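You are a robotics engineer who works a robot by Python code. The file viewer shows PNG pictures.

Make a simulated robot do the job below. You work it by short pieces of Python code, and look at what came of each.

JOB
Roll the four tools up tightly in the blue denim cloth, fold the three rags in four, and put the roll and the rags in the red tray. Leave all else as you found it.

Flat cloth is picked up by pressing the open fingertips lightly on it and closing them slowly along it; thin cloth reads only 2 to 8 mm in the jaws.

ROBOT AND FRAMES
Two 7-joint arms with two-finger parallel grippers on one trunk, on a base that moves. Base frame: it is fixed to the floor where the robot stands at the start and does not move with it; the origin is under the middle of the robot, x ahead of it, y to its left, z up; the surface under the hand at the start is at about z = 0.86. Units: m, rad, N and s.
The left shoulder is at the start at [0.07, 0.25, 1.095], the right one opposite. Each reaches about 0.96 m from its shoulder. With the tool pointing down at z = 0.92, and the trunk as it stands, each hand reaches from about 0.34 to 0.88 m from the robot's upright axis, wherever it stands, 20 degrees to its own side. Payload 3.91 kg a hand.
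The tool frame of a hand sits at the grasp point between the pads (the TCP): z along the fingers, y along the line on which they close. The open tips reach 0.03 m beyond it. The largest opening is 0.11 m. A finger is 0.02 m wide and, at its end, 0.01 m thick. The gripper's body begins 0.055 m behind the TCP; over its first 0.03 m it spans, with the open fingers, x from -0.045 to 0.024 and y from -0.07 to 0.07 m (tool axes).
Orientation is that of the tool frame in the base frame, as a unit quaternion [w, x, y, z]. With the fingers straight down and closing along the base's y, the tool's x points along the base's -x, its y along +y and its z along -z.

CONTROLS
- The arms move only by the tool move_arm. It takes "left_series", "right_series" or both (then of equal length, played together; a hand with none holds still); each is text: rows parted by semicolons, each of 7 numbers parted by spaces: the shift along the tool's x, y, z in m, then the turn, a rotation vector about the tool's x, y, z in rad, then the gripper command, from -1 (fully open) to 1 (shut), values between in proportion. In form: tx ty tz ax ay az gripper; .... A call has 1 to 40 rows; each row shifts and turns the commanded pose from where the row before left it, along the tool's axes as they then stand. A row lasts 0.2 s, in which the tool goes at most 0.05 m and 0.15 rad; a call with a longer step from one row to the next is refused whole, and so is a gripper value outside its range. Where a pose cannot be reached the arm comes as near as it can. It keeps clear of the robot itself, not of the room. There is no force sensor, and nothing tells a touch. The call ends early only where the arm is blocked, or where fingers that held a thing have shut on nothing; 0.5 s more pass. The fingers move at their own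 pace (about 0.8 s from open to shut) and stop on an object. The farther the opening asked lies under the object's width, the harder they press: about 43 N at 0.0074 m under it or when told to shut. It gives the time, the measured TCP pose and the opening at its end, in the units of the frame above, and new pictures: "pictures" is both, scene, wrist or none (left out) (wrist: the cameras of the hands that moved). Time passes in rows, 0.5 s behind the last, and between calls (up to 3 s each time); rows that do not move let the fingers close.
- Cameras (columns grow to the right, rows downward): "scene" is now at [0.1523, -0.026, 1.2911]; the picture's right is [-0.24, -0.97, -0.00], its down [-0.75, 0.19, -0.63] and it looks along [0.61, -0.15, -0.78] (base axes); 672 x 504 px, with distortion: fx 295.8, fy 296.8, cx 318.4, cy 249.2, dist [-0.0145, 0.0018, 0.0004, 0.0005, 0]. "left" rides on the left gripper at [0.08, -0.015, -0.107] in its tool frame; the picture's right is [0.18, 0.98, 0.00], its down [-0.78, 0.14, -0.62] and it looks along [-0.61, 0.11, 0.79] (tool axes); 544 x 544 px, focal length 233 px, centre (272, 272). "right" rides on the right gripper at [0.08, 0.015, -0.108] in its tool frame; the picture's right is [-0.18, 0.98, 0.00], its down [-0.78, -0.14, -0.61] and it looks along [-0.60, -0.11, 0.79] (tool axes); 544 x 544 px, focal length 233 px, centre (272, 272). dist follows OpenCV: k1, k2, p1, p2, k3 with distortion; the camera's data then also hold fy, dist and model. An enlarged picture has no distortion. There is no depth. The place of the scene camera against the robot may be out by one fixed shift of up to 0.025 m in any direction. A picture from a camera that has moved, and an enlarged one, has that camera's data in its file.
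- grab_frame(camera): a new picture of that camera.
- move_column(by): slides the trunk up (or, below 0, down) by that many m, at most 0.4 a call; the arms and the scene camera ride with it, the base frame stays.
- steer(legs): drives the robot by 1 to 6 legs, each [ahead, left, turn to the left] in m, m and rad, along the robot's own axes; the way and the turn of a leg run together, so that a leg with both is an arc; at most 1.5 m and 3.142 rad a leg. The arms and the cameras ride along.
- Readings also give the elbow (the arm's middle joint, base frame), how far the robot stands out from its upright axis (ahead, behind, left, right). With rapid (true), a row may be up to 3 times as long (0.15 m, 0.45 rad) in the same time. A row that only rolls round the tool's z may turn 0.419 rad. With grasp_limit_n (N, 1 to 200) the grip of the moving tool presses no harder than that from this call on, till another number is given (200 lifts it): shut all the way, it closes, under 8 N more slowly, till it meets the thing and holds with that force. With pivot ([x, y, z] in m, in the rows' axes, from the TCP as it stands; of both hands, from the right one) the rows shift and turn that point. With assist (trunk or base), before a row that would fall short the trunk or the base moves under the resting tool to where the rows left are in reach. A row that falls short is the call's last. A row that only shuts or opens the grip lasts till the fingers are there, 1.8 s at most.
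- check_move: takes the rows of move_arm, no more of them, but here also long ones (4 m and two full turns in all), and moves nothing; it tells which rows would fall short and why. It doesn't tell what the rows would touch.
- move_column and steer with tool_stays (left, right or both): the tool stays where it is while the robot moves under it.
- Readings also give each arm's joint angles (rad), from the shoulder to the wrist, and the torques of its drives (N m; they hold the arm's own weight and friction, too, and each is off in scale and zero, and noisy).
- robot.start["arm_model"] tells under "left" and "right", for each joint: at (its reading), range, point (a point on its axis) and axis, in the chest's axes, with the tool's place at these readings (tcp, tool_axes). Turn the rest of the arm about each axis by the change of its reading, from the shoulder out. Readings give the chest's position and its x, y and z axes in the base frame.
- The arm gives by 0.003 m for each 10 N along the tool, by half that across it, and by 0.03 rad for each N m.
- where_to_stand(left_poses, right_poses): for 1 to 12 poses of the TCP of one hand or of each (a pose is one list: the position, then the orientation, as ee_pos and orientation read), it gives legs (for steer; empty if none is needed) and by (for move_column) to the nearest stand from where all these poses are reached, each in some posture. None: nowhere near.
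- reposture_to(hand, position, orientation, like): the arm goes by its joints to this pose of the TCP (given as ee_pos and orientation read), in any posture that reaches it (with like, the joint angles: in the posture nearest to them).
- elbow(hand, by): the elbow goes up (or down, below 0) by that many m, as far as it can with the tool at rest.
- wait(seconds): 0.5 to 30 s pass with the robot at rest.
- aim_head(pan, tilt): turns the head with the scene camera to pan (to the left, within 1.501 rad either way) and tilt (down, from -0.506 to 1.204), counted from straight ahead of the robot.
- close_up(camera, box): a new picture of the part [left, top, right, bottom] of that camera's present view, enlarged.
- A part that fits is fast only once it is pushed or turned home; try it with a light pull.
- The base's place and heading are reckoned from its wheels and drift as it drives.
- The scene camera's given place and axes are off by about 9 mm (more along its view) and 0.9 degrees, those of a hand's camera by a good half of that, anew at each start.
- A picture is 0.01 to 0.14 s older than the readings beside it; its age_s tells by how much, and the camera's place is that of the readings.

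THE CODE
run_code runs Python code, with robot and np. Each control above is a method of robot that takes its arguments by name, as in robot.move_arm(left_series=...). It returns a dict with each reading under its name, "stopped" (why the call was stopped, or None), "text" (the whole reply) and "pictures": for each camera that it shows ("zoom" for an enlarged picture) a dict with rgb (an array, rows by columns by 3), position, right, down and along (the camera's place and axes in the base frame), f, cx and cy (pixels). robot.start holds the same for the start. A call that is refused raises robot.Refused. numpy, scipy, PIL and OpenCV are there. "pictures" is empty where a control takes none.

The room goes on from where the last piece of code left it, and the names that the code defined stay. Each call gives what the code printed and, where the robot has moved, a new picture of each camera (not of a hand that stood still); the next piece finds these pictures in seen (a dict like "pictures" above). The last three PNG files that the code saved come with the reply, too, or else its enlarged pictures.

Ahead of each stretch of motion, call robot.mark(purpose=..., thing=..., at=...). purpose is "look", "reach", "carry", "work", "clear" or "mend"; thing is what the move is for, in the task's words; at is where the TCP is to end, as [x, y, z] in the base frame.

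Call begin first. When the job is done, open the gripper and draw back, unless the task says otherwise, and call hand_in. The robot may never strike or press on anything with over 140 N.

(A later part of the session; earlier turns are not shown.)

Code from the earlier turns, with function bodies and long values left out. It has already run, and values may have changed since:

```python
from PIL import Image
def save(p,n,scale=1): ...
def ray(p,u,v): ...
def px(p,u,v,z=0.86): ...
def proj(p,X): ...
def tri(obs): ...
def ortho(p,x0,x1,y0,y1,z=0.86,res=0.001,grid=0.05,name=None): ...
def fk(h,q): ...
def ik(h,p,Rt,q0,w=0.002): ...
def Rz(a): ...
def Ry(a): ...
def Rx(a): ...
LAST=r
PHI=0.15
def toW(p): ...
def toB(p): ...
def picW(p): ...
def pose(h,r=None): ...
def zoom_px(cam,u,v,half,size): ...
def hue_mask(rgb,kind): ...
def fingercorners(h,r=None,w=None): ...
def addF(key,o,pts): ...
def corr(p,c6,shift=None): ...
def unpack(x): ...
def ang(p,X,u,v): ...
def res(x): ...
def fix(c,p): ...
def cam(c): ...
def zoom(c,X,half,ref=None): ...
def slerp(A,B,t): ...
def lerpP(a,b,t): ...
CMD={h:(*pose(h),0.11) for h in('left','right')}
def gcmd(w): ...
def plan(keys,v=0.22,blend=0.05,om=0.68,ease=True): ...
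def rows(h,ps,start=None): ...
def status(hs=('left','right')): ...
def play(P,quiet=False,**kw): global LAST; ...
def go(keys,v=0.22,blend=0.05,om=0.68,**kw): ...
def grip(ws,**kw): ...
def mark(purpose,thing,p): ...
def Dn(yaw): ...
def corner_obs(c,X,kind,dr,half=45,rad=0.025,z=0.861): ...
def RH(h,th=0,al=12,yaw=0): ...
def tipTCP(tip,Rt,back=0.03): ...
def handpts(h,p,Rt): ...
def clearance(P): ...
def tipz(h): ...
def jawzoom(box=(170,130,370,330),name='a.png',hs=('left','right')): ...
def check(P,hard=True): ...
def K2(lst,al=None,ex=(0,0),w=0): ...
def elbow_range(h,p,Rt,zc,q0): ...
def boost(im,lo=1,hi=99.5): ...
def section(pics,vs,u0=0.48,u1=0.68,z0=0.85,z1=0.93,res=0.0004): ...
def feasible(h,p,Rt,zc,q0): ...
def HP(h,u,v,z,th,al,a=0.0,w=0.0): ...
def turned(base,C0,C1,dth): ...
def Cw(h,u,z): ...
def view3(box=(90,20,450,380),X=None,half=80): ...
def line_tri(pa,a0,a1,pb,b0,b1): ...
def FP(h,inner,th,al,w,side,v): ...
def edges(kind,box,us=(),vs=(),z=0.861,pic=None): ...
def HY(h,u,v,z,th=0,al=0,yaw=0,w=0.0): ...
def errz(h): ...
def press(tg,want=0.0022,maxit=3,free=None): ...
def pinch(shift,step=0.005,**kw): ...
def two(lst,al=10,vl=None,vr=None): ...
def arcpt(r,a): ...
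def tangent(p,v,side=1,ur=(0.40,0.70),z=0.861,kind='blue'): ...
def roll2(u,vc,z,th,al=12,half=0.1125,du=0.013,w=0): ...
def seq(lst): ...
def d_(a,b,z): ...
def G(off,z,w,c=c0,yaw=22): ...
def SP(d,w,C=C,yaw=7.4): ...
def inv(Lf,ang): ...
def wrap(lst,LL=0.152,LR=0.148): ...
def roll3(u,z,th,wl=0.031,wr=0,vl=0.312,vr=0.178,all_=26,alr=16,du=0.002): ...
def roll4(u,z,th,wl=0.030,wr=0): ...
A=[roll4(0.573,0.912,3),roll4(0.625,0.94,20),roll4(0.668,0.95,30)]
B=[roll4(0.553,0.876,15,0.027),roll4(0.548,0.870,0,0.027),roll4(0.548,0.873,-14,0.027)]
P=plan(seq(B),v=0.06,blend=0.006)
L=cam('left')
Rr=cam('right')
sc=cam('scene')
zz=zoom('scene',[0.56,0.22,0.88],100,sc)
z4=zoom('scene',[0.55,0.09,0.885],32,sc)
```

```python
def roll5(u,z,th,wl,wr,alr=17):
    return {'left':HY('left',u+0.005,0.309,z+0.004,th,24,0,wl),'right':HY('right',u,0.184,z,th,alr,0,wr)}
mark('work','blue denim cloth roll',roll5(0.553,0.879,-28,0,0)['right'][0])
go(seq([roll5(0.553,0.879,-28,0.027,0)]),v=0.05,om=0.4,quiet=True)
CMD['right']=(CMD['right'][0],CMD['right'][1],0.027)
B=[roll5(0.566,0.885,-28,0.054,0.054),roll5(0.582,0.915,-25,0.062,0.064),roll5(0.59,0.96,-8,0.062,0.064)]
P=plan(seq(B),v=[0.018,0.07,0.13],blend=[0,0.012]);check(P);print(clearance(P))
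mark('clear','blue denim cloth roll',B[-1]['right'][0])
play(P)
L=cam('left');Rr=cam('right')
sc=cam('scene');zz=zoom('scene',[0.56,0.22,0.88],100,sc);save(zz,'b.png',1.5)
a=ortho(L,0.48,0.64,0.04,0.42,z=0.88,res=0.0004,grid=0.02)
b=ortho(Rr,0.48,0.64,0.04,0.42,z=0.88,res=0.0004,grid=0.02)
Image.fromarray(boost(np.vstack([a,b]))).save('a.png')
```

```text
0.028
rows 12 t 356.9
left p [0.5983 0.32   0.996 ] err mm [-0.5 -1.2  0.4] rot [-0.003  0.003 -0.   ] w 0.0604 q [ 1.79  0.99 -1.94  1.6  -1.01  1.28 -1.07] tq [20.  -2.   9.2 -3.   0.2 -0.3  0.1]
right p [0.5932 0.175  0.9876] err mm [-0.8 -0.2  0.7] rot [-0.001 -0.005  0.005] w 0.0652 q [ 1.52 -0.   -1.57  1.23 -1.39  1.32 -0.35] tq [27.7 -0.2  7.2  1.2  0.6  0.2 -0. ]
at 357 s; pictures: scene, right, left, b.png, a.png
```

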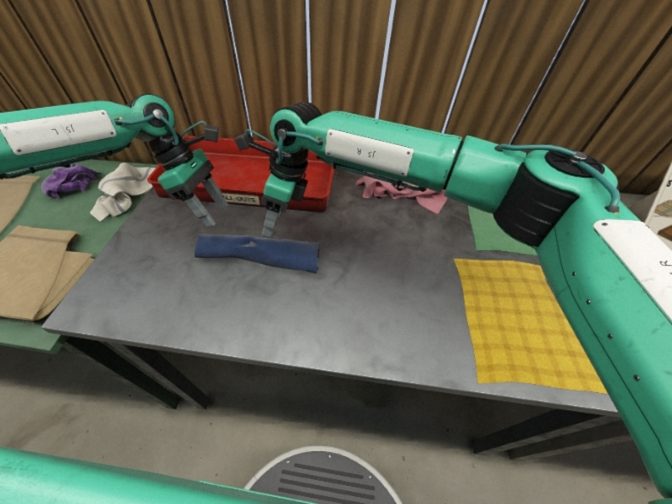

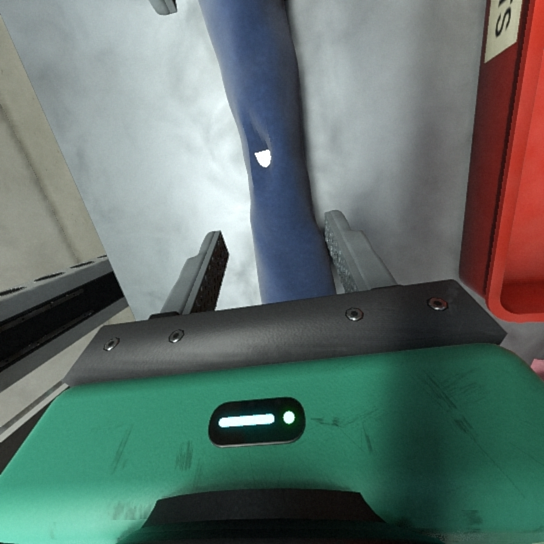

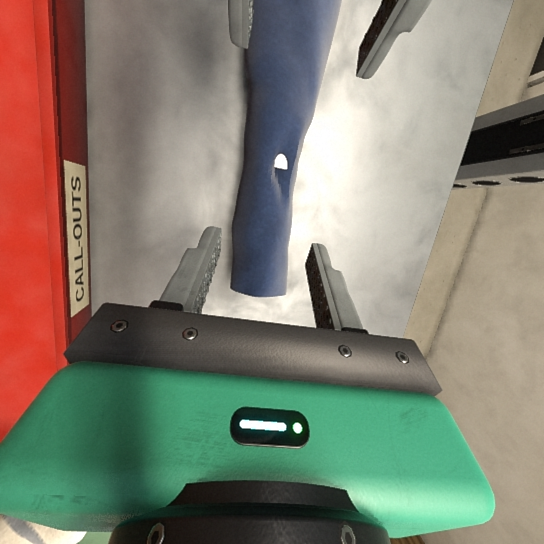

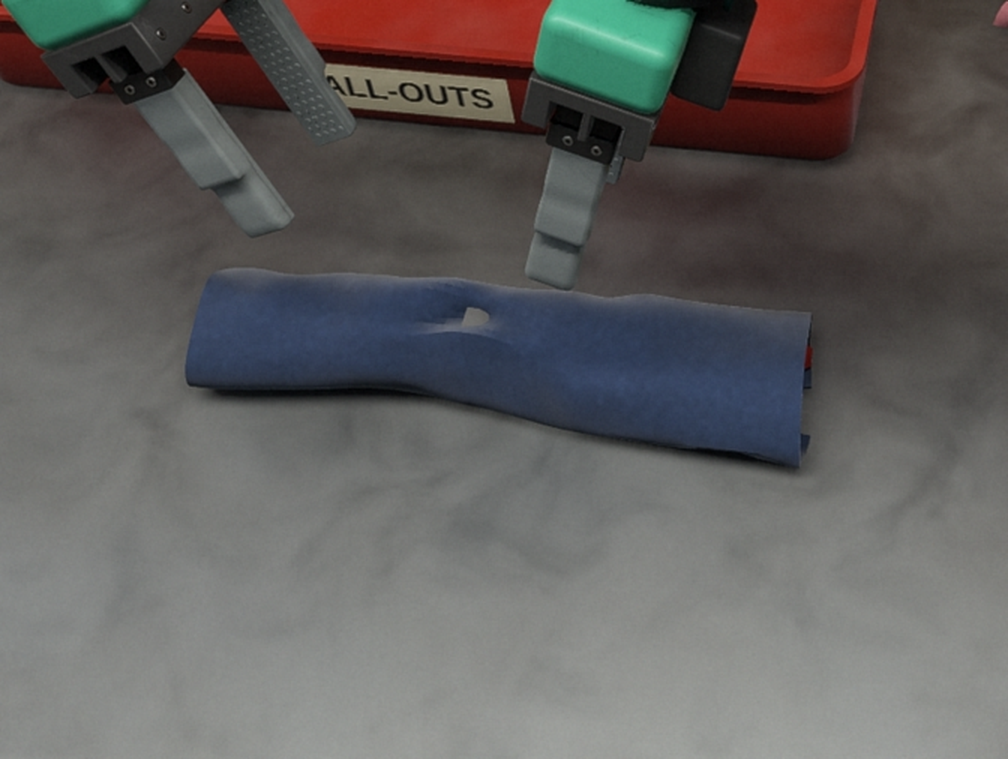

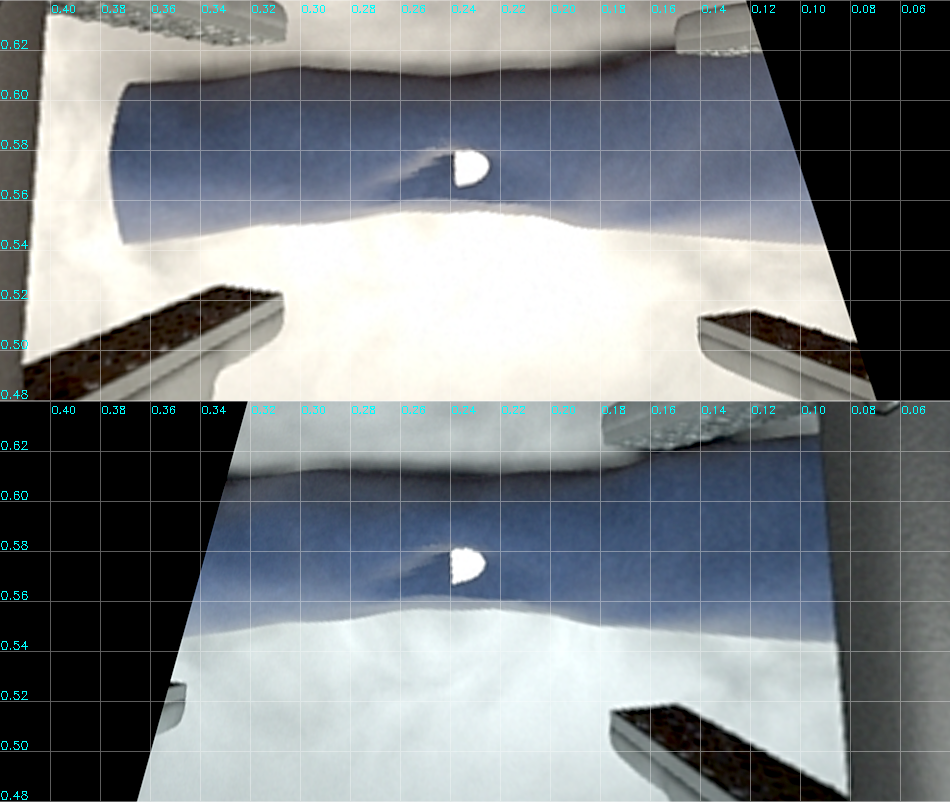

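```python
for q in [(475,453),(511,458),(178,408),(208,408)]:
    print(px(sc,q[0],q[1],0.0).round(3))
print(LAST['text'][-520:])
save(zoom('scene',[0.88,-0.12,0.87],60,sc),'b.png',1.5)
save(sc,'s.png',2)
```

```text
[ 0.387 -0.57   0.   ]
[ 0.391 -0.708  0.   ]
[0.364 0.67  0.   ]
[0.384 0.541 0.   ]
]
right_joint torques: [27.74, -0.2, 7.21, 1.23, 0.6, 0.22, -0.04]
right_elbow: [0.5199, -0.5788, 1.177]
left joints allow a turn about the tool's z of: [1.92, -4.189]
right joints allow a turn about the tool's z of: [3.491, -2.618]
trunk travel left (down, up): [-0.63, 0.31]
robot x, y, heading: [0.0212, -0.427, 0.149]
stands out: [0.68, 0.29, 0.66, 0.31]
chest position: [0.027, -0.4201, 1.1946]
chest axes: [[0.9888, 0.1494, -0.0043], [-0.1494, 0.9888, -0.0019], [0.0039, 0.0025, 1.0]]
head pan, tilt: [0.15, 0.848]
at 357 s; pictures: b.png, s.png
```

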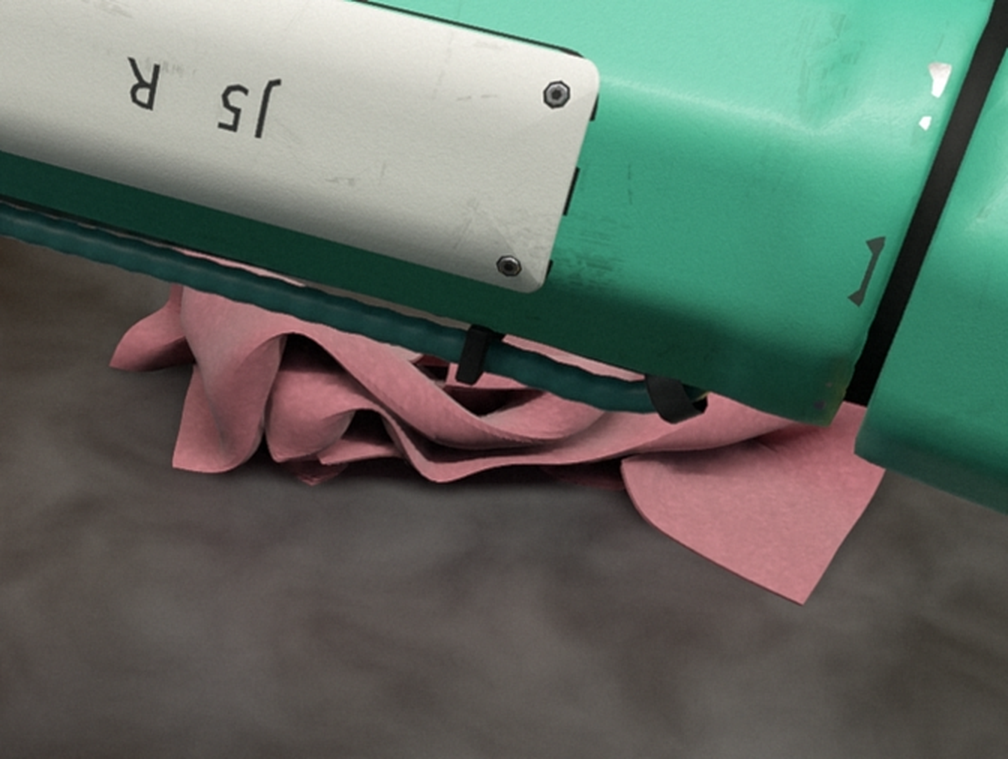

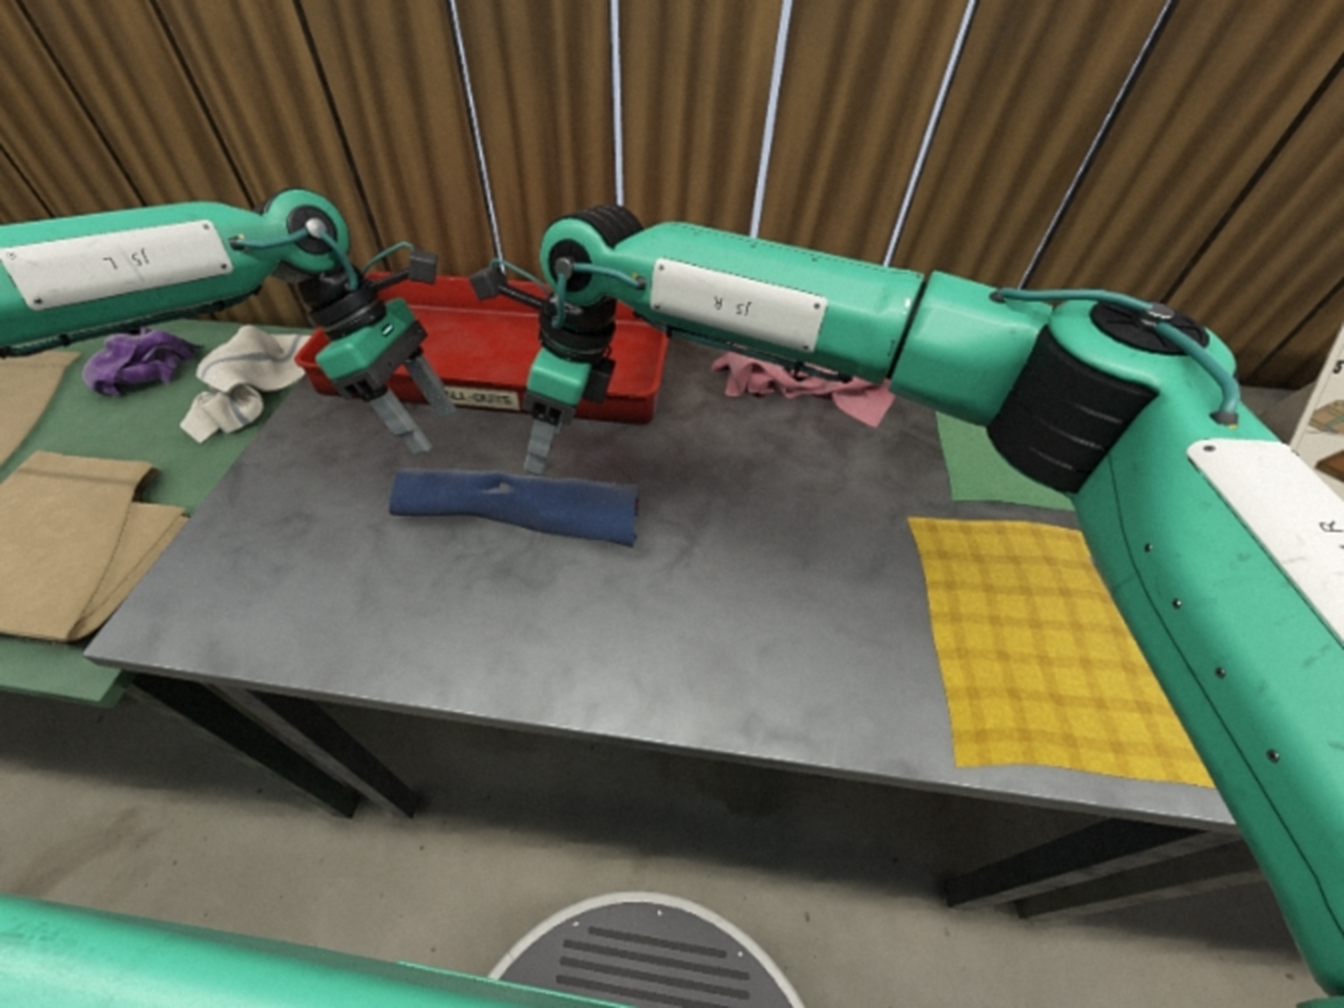

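```python
def baseW():
    x,y,h=LAST['robot x, y, heading'];p=toW([x,y,0]);return np.round([p[0],p[1],h-PHI],4)
def drive(legs,**kw):
    global LAST
    w={h:CMD[h][2] for h in CMD}
    LAST=robot.steer(legs=legs,**kw)
    for h in CMD: CMD[h]=(*pose(h),w[h])
    print(LAST['stopped'],baseW(),LAST['time_s'])
print(baseW())
mark('reach','yellow rag',[0.59,-0.15,0.99])
drive([[0,-0.33,0]])
sc=cam('scene');save(sc,'s.png',2)
```

```text
[ 0.0002 -0.     -0.001 ]
None [-0.0002 -0.3323  0.003 ] 359.3
at 359 s; pictures: scene, right, left, s.png
```

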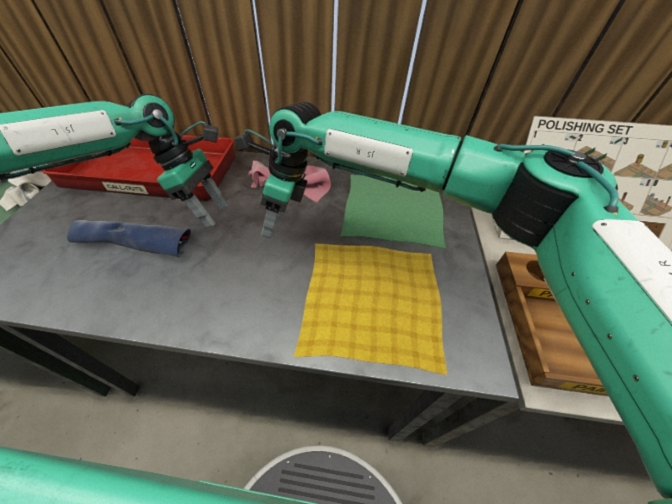

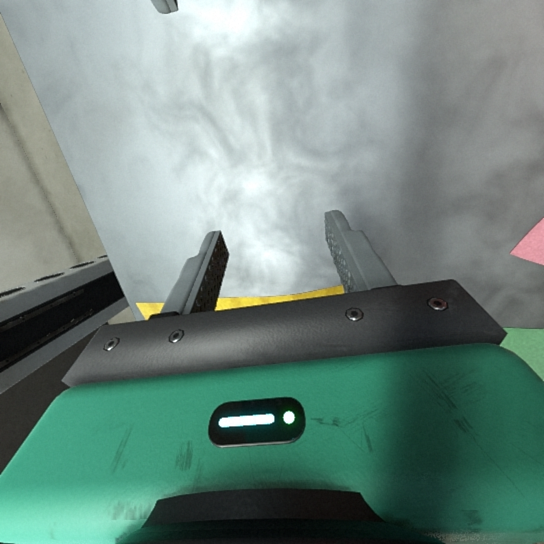

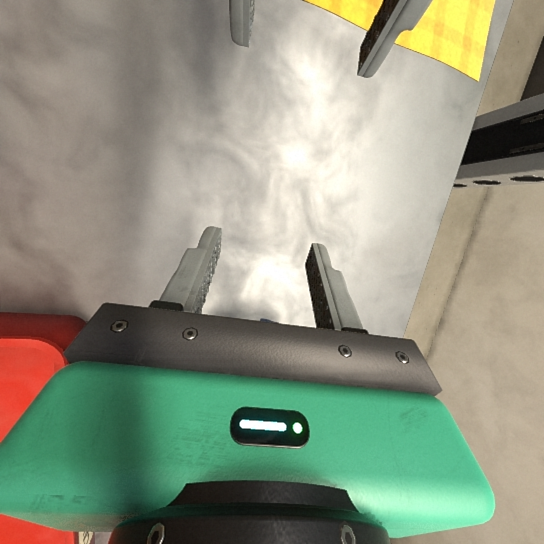

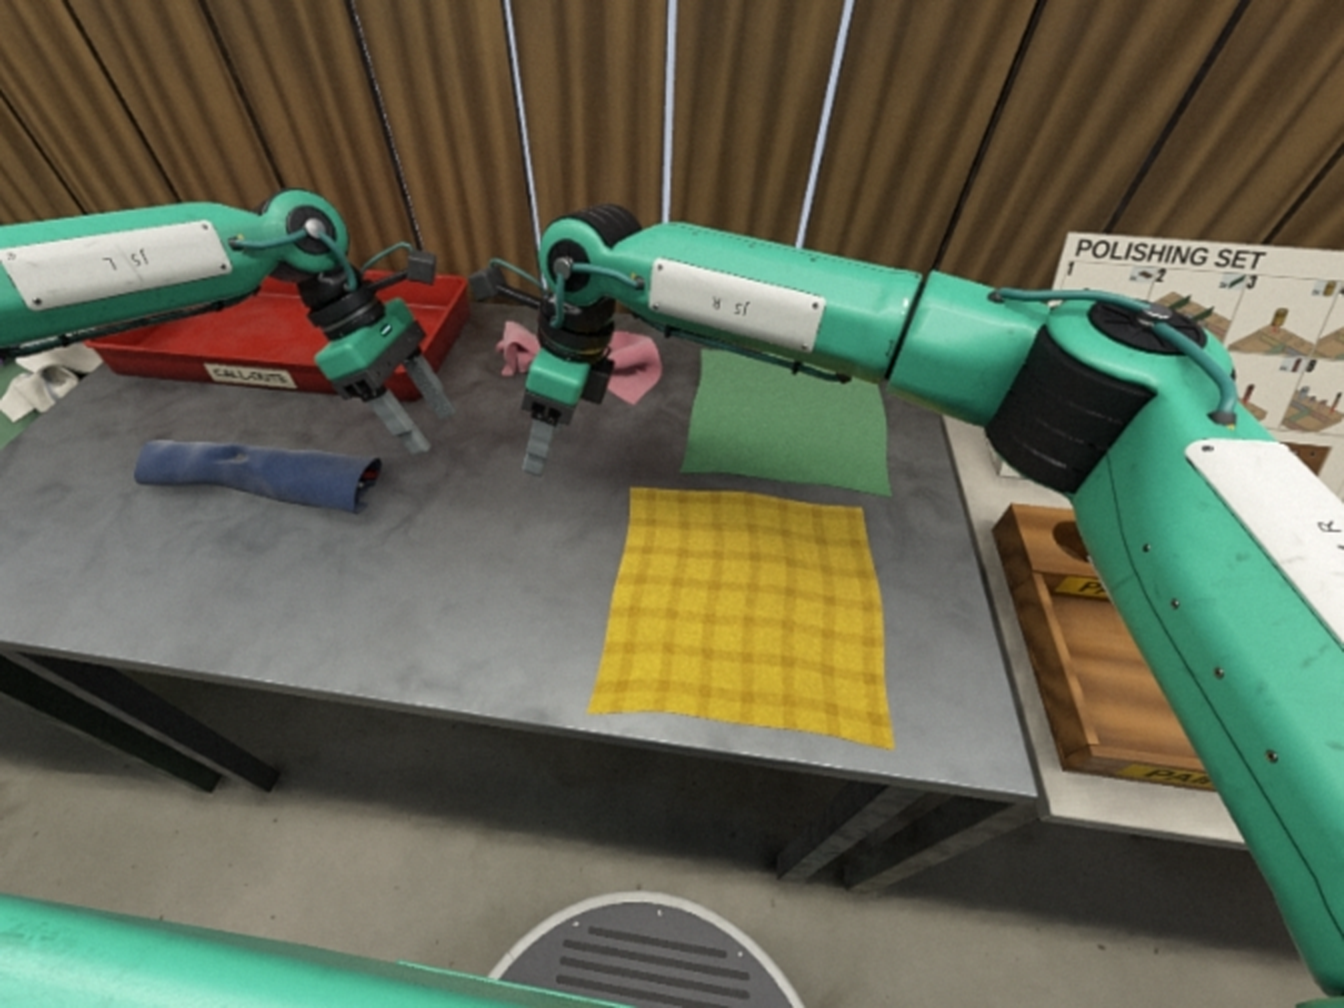

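```python
sc=cam('scene')
save(sc,'s.png',2)
```

```text
at 359 s; pictures: s.png
```

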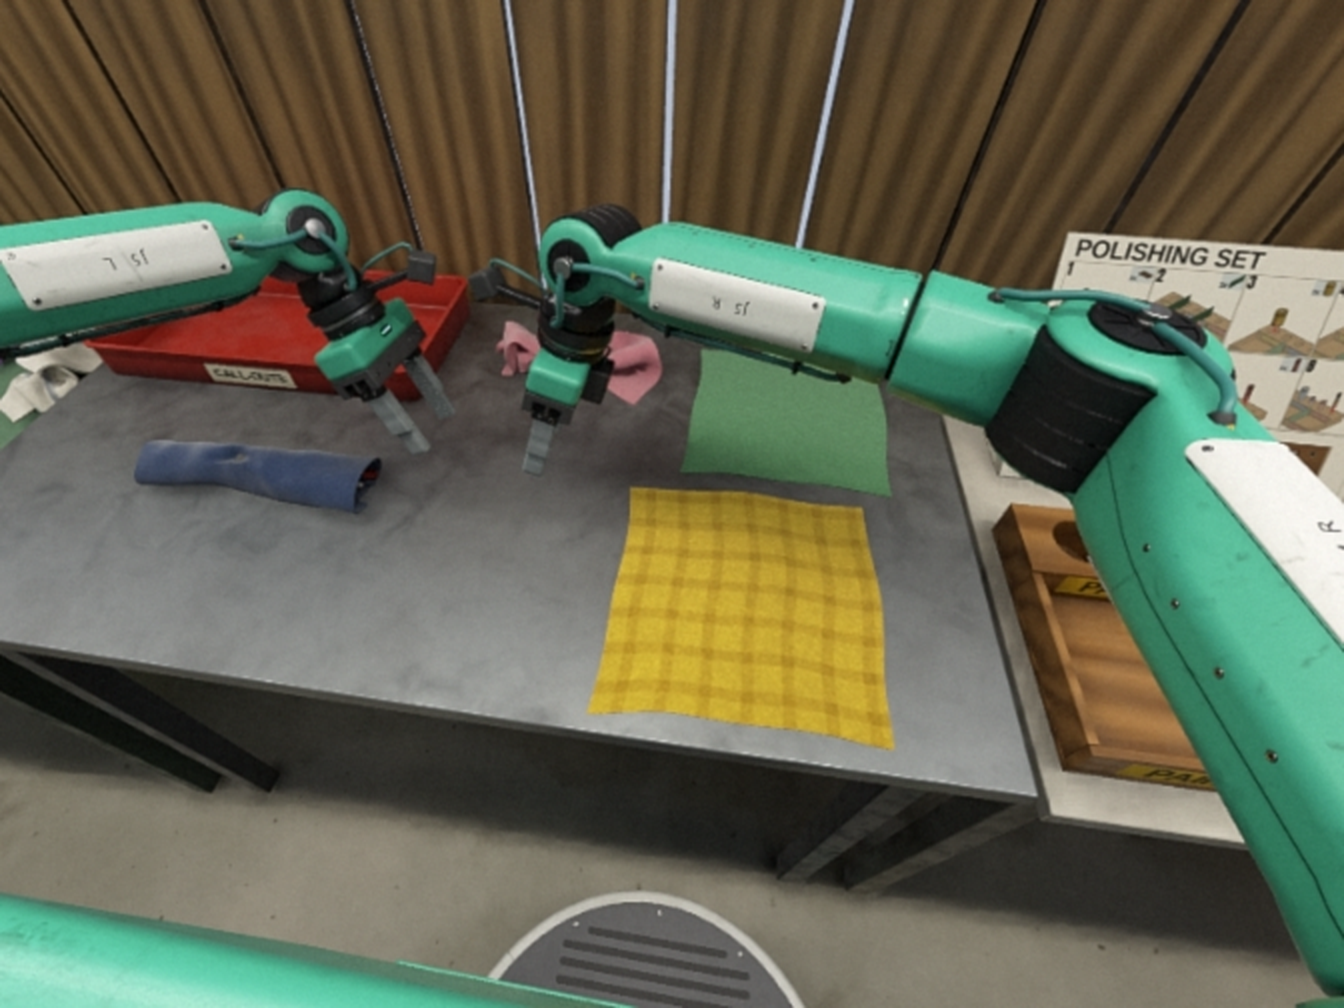

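```python
z=zoom('scene',[0.5,-0.38,0.86],110,sc)
ortho(z,0.30,0.72,-0.60,-0.16,z=0.861,res=0.0005,name='a.png')
edges('yellow',(0.30,0.66,-0.60,-0.16),us=(0.37,0.40,0.45,0.5,0.55,0.6,0.62),vs=(-0.245,-0.26,-0.3,-0.38,-0.45,-0.49,-0.505),pic=z)
status();print(baseW())
```

```text
u 0.37 v edges -0.2410 -0.5190
u 0.4 v edges -0.2425 -0.5180
u 0.45 v edges -0.2410 -0.5205
u 0.5 v edges -0.2410 -0.5245
u 0.55 v edges -0.2430 -0.5225
u 0.6 v edges -0.2395 -0.5180
u 0.62 v edges -0.2365 -0.5175
v -0.245 u edges 0.6355 0.3500
v -0.26 u edges 0.6365 0.3525
v -0.3 u edges 0.6385 0.3600
v -0.38 u edges 0.6475 0.3610
v -0.45 u edges 0.6410 0.3630
v -0.49 u edges 0.6420 0.3595
v -0.505 u edges 0.6425 0.3580
left p [ 0.5982 -0.013   0.9949] err mm [0. 0. 0.] rot [0. 0. 0.] w 0.0604 q [ 1.79  0.99 -1.94  1.6  -1.01  1.28 -1.07] tq [20.  -3.5  9.8 -2.6  0.2 -0.4  0.2]
right p [ 0.5924 -0.1586  0.987 ] err mm [0. 0. 0.] rot [0. 0. 0.] w 0.0652 q [ 1.52 -0.01 -1.57  1.22 -1.39  1.32 -0.36] tq [28.   1.7  7.1  1.3  0.5  0.1  0. ]
[-0.0002 -0.3323  0.003 ]
at 359 s; pictures: a.png
```

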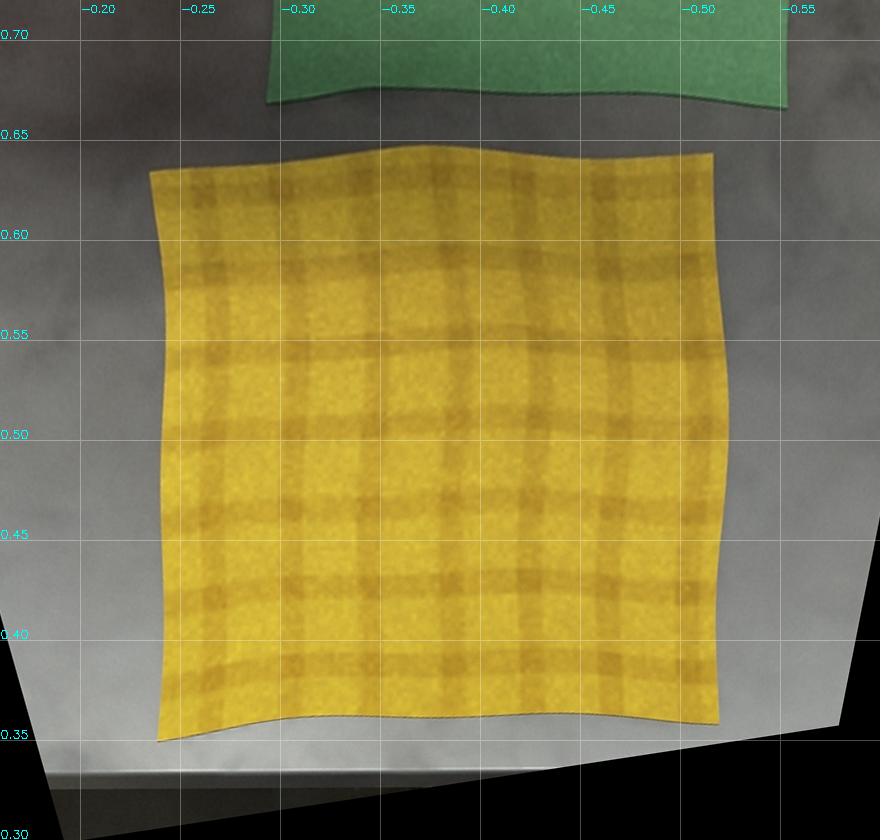

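```python
vL,vR=-0.262,-0.497
uL,uR=0.353+0.0175,0.359+0.0175
K={'left':[HY('left',0.45,-0.19,0.94,0,10,0,0.035),HY('left',uL,vL,0.905,0,2,0,0.024),HY('left',uL,vL,0.878,0,2,0,0.024)],
   'right':[HY('right',0.45,-0.41,0.94,0,8,0,0.035),HY('right',uR,vR,0.905,0,2,0,0.024),HY('right',uR,vR,0.878,0,2,0,0.024)]}
P=plan(K,v=[0.22,0.2,0.1],blend=[0.06,0.02]);print(clearance(P));check(P)
mark('reach','yellow rag',K['right'][-1][0])
play(P)
Z=jawzoom((120,90,420,390))
for h,z in zip(('left','right'),Z):
    v0=vL if h=='left' else vR
    ortho(z,0.32,0.44,v0-0.06,v0+0.06,z=0.861,res=0.0002,grid=0.01,name=h+'.png')
Image.fromarray(np.hstack([np.array(Image.open(h+'.png')) for h in ('left','right')])).save('b.png')
import os
for h in ('left','right'): os.remove(h+'.png')
```

```text
0.03
rows 12 t 362.7
left p [ 0.3703 -0.2626  0.9131] err mm [-0.2 -1.6  0.6] rot [-0.     0.004 -0.003] w 0.0255 q [ 1.8   0.43 -2.09  2.29 -1.7   1.08  0.26] tq [18.6  0.4  6.8 -1.  -0.3 -0.3  0.2]
right p [ 0.3764 -0.4988  0.9065] err mm [-0.1 -0.8  0. ] rot [ 0.005 -0.003  0.   ] w 0.0251 q [ 1.52  0.84 -1.86  2.38 -1.83  1.34 -0.  ] tq [17.2  1.3  5.3  3.   0.3  0.3 -0. ]
at 363 s; pictures: scene, right, left, a.png, b.png
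```

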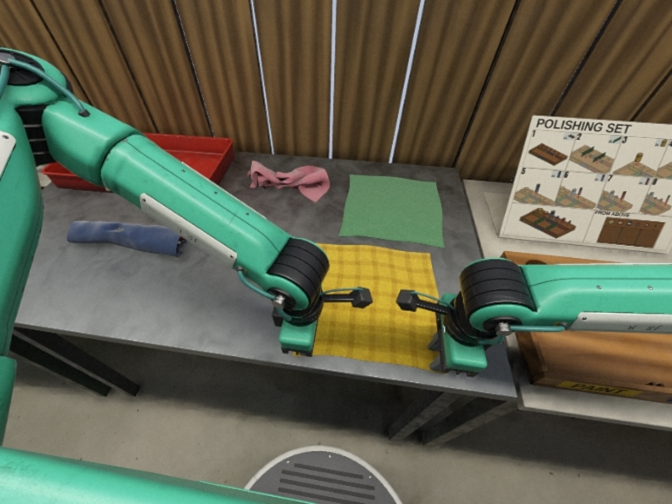

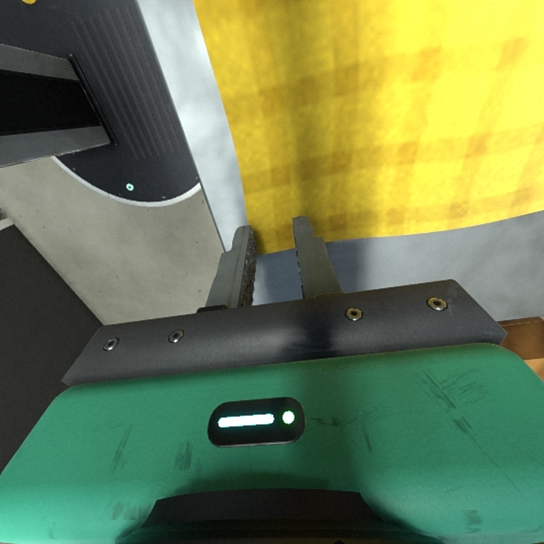

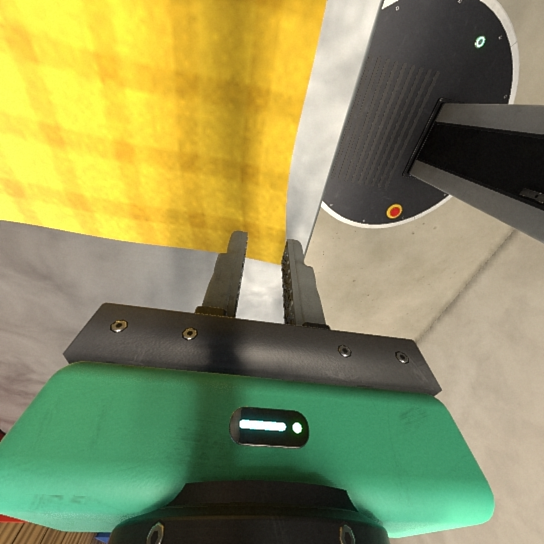

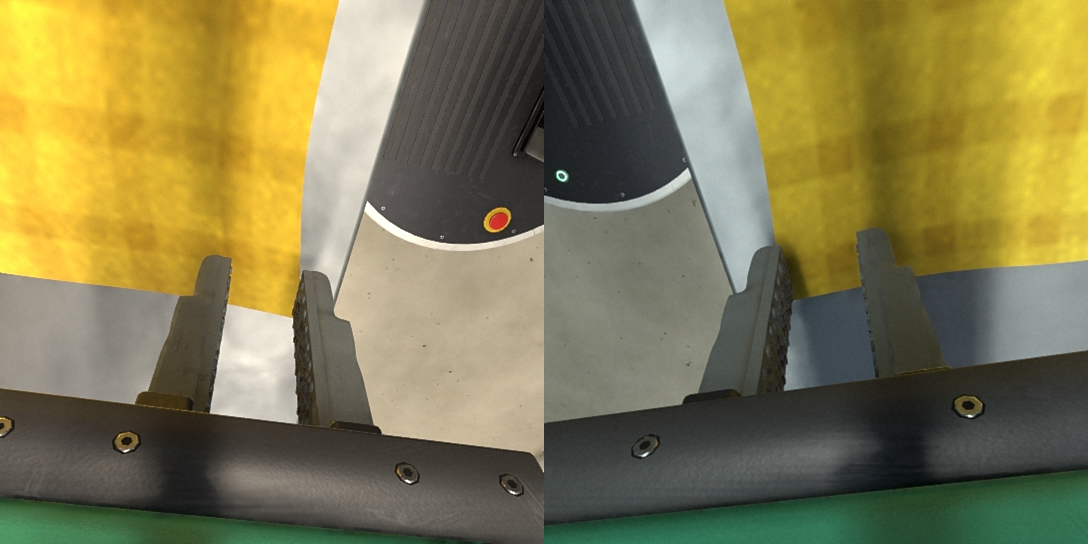

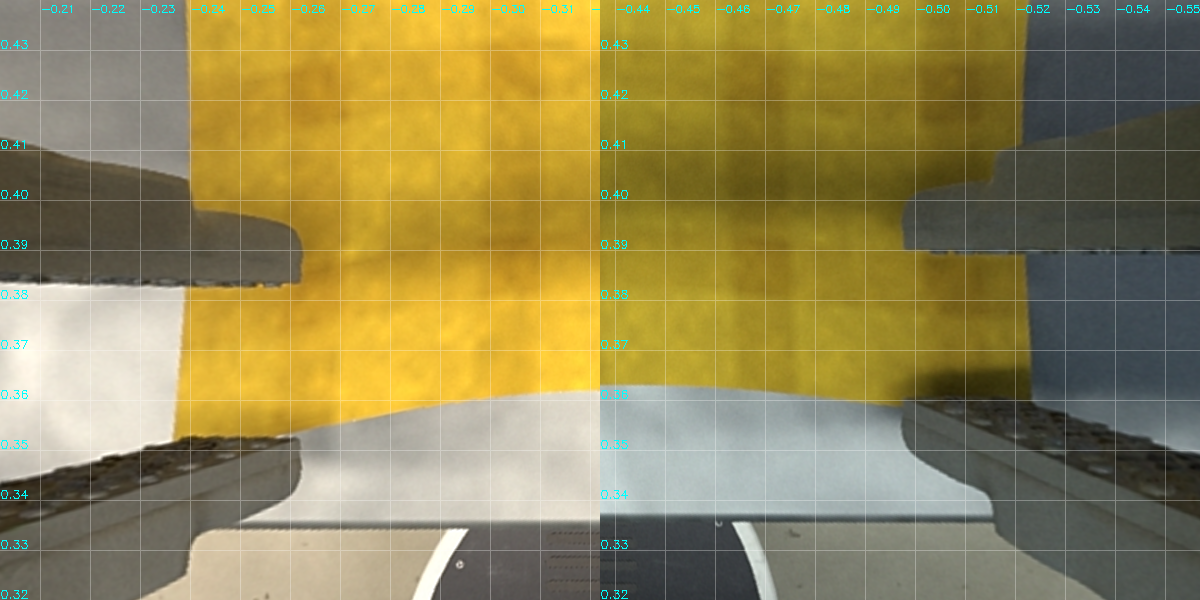

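```python
uL=0.372
tg={'left':HY('left',uL,vL,0.8605,0,2,0,0.024),'right':HY('right',uR,vR,0.861,0,2,0,0.024)}
mark('reach','yellow rag',tg['right'][0])
press(tg)
pinch({'left':[1,0,0],'right':[1,0,0]})
Z=jawzoom((170,140,370,340))
```

```text
held back mm {'left': np.float64(-0.1), 'right': np.float64(0.9)} {'left': array([ 0.3719, -0.2641,  0.8655]), 'right': array([ 0.3771, -0.4977,  0.8604])}
held back mm {'left': np.float64(2.3), 'right': np.float64(2.1)} {'left': array([ 0.3719, -0.2638,  0.8646]), 'right': array([ 0.3769, -0.4975,  0.8603])}
rows 6 t 366.1
left p [ 0.3827 -0.2631  0.8945] err mm [-1.3 -2.2  2.8] rot [0.005 0.001 0.003] w 0.0 q [ 1.76  0.43 -2.11  2.24 -1.74  1.08  0.24] tq [16.8  0.4  5.6 -1.6 -0.6 -0.3  0.2]
right p [ 0.3882 -0.4985  0.8903] err mm [-0.3 -0.5  2.1] rot [0.005 0.003 0.002] w 0.0 q [ 1.49  0.83 -1.86  2.33 -1.85  1.32 -0.04] tq [16.8  0.6  4.2  2.1  0.2  0.2 -0.1]
at 366 s; pictures: scene, right, left, a.png
```

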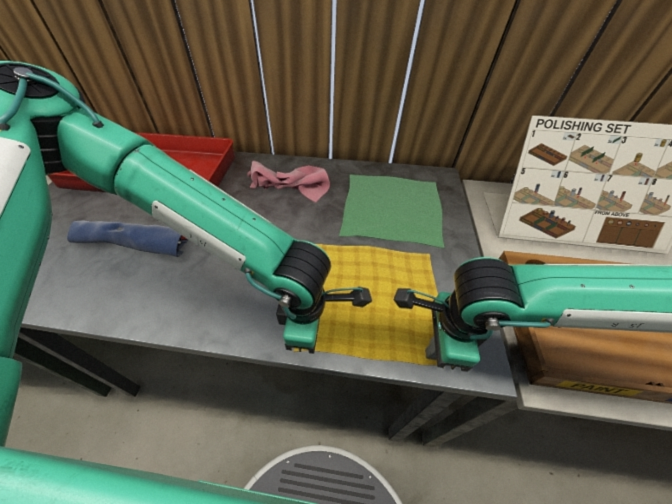

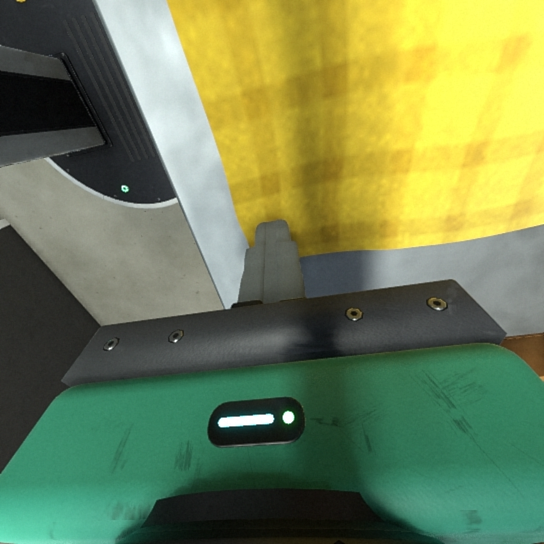

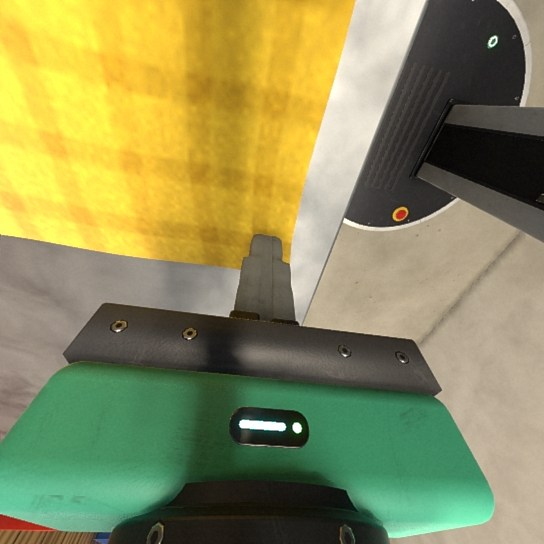

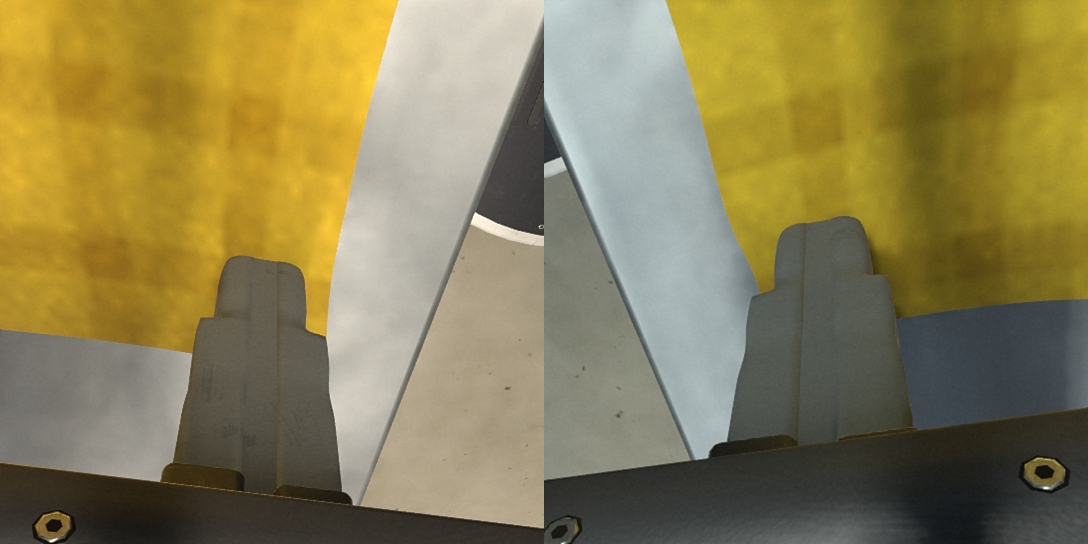

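```python
def both_ortho(u0,u1,vs,half=0.06,res=0.0002,name='b.png',z=0.861,box=(120,60,420,360),grid=0.01):
    ims=[];Z=[]
    for h,v0 in vs.items():
        zz=fix(h,robot.close_up(camera=h,box=list(box))['pictures']['zoom']);Z.append(zz)
        ims.append(ortho(zz,u0,u1,v0-half,v0+half,z=z,res=res,grid=grid))
    Image.fromarray(np.hstack(ims)).save(name);return Z
Z=both_ortho(0.32,0.44,{'left':vL,'right':vR})
sc=cam('scene');z=zoom('scene',[0.5,-0.38,0.86],110,sc)
ortho(z,0.30,0.72,-0.60,-0.16,z=0.861,res=0.0005,name='a.png');
```

```text
at 366 s; pictures: b.png, a.png
```

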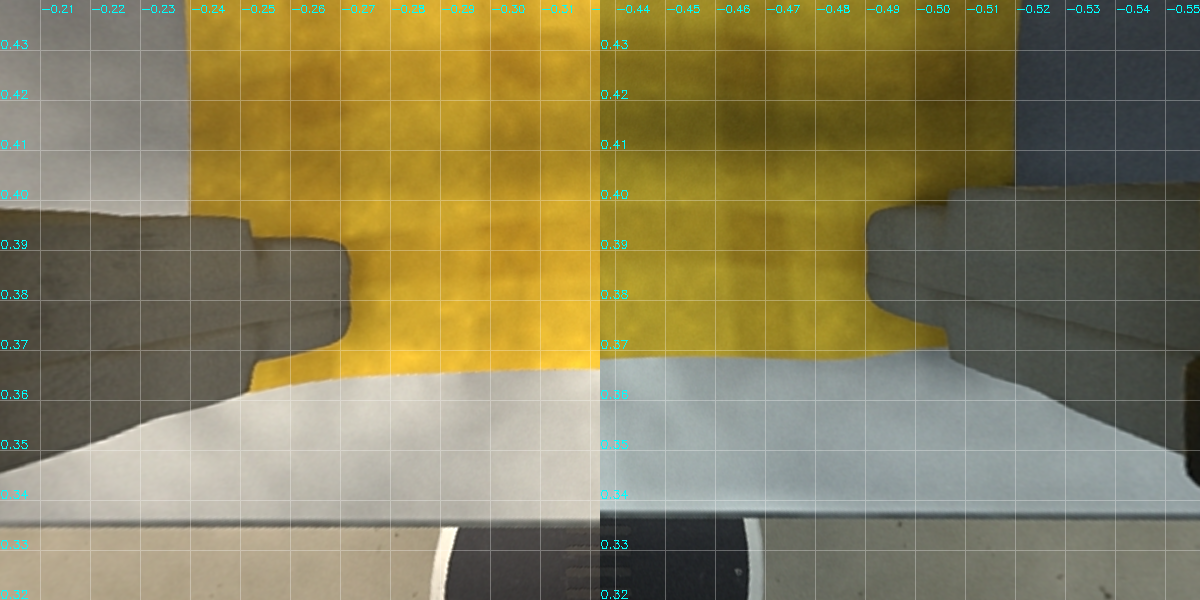

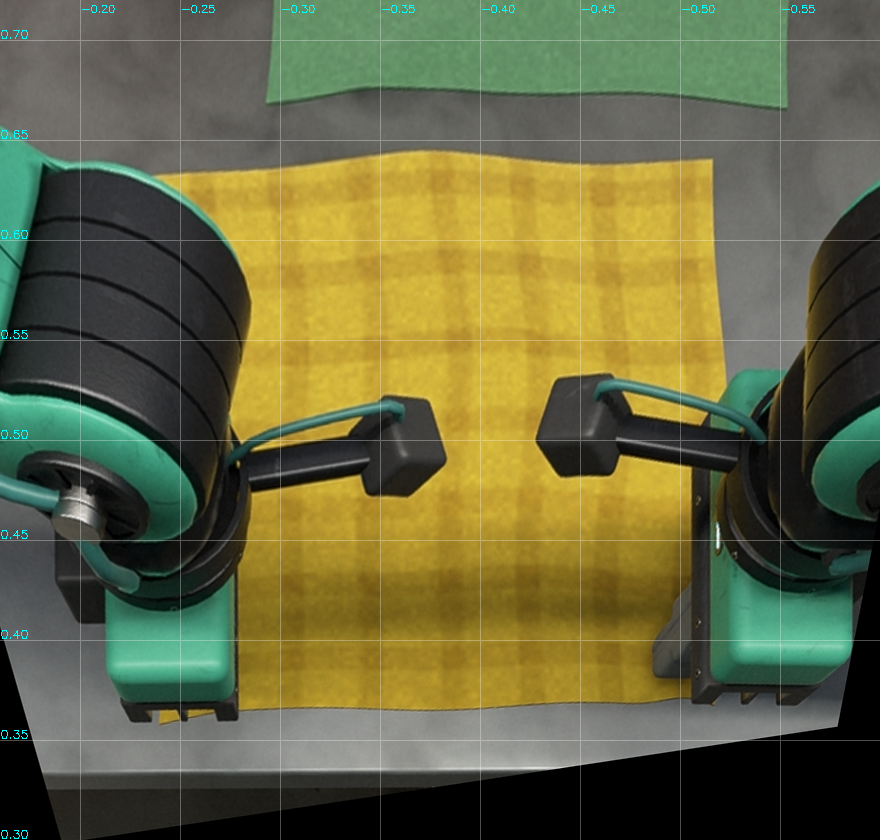

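```python
G=0.046
uL,uR=0.361+0.007+G/2,0.367+0.007+G/2
mark('mend','yellow rag',HY('right',uR,vR,0.861)[0])
K={'left':[HY('left',0.385,vL,0.869,0,2,0,0.0),HY('left',uL,vL,0.871,0,2,0,G)],'right':[HY('right',0.389,vR,0.869,0,2,0,0.0),HY('right',uR,vR,0.871,0,2,0,G)]}
go(K,v=[0.06,0.12],blend=0.004)
Z=both_ortho(0.32,0.44,{'left':vL,'right':vR})
```

```text
rows 4 t 368.1
left p [ 0.3914 -0.2623  0.906 ] err mm [ 0.4 -1.4  0.5] rot [0.003 0.004 0.006] w 0.0464 q [ 1.78  0.44 -2.09  2.23 -1.7   1.08  0.21] tq [18.4 -0.2  6.8 -1.  -0.4 -0.4  0.2]
right p [ 0.3964 -0.4995  0.8992] err mm [-0.6 -1.5 -0.3] rot [0.002 0.    0.003] w 0.0464 q [ 1.52  0.83 -1.86  2.32 -1.83  1.32 -0.05] tq [17.4  0.9  5.   2.8  0.2  0.2  0. ]
at 368 s; pictures: scene, right, left, b.png
```

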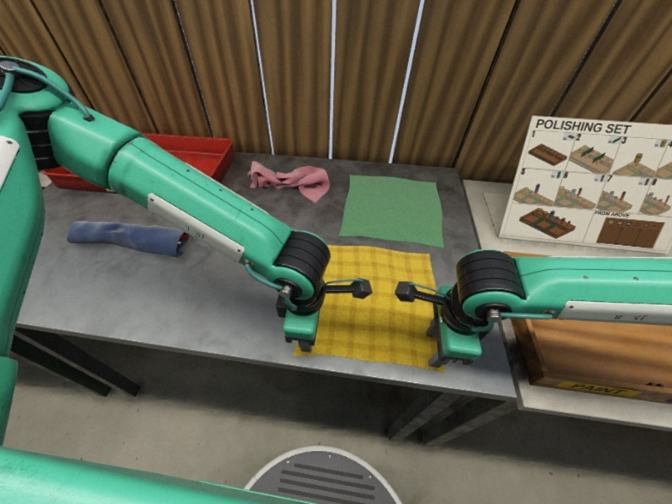

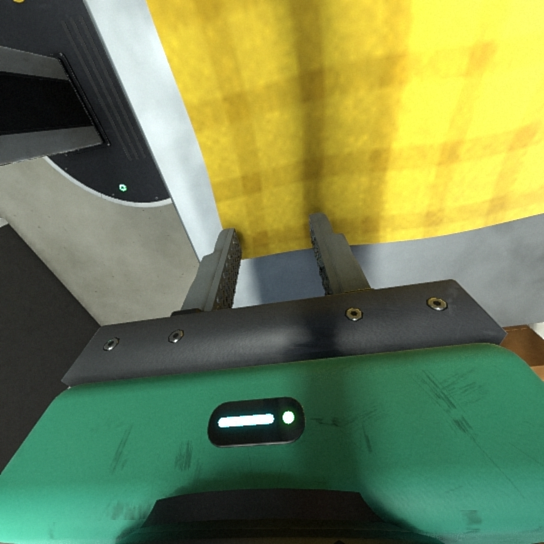

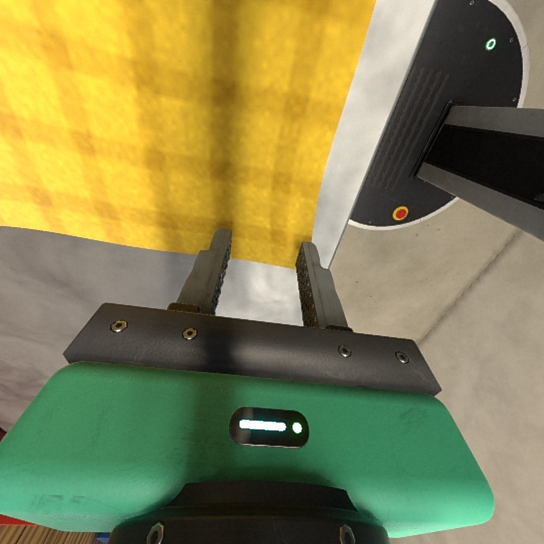

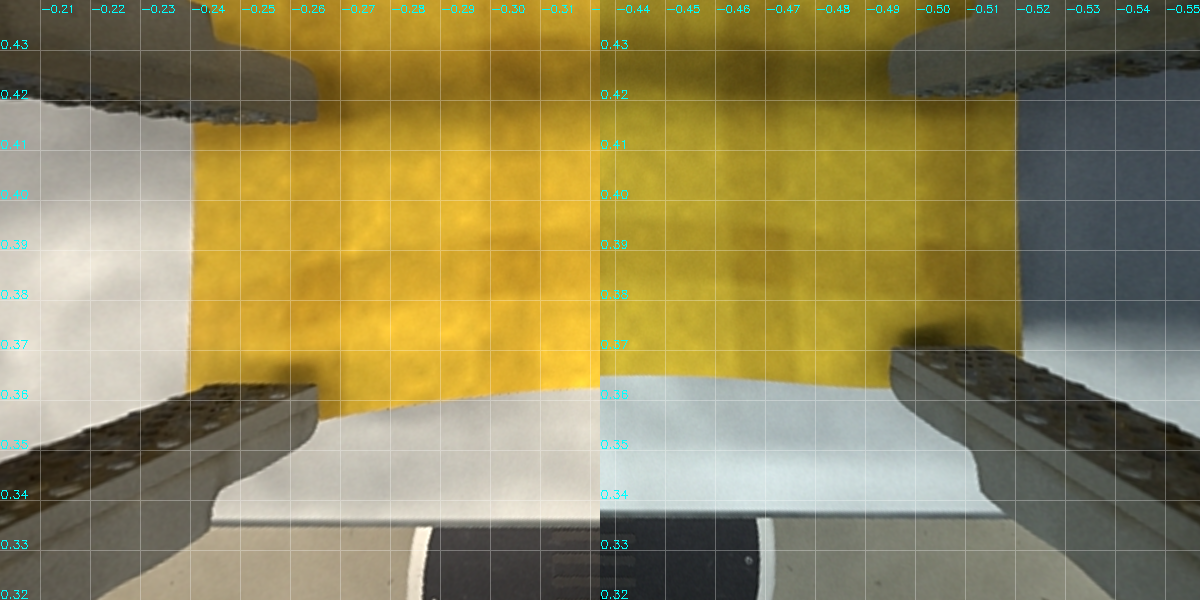

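```python
uL,uR=0.389,0.3955
tg={'left':HY('left',uL,vL,0.857,0,2,0,G),'right':HY('right',uR,vR,0.8585,0,2,0,G)}
mark('reach','yellow rag',tg['right'][0])
go({h:[t] for h,t in tg.items()},v=0.04,quiet=True)
print({h:round(1000*errz(h),1) for h in tg})
pinch({'left':[1,0,0],'right':[1,0,0]},step=0.005)
Z=jawzoom((170,140,370,340))
```

```text
{'left': np.float64(3.0), 'right': np.float64(3.1)}
rows 10 t 371.3
left p [ 0.4118 -0.2634  0.8948] err mm [-0.2 -2.4  3.3] rot [0.004 0.002 0.003] w 0.0029 q [ 1.77  0.44 -2.11  2.17 -1.69  1.07  0.15] tq [16.8  0.8  5.6 -2.  -0.5 -0.3  0.2]
right p [ 0.418  -0.4992  0.8902] err mm [-0.5 -1.1  3.2] rot [-0.004  0.     0.   ] w 0.0036 q [ 1.51  0.81 -1.86  2.25 -1.82  1.31 -0.1 ] tq [16.7  1.2  3.8  1.8 -0.1  0.2  0. ]
at 371 s; pictures: scene, right, left, a.png
```

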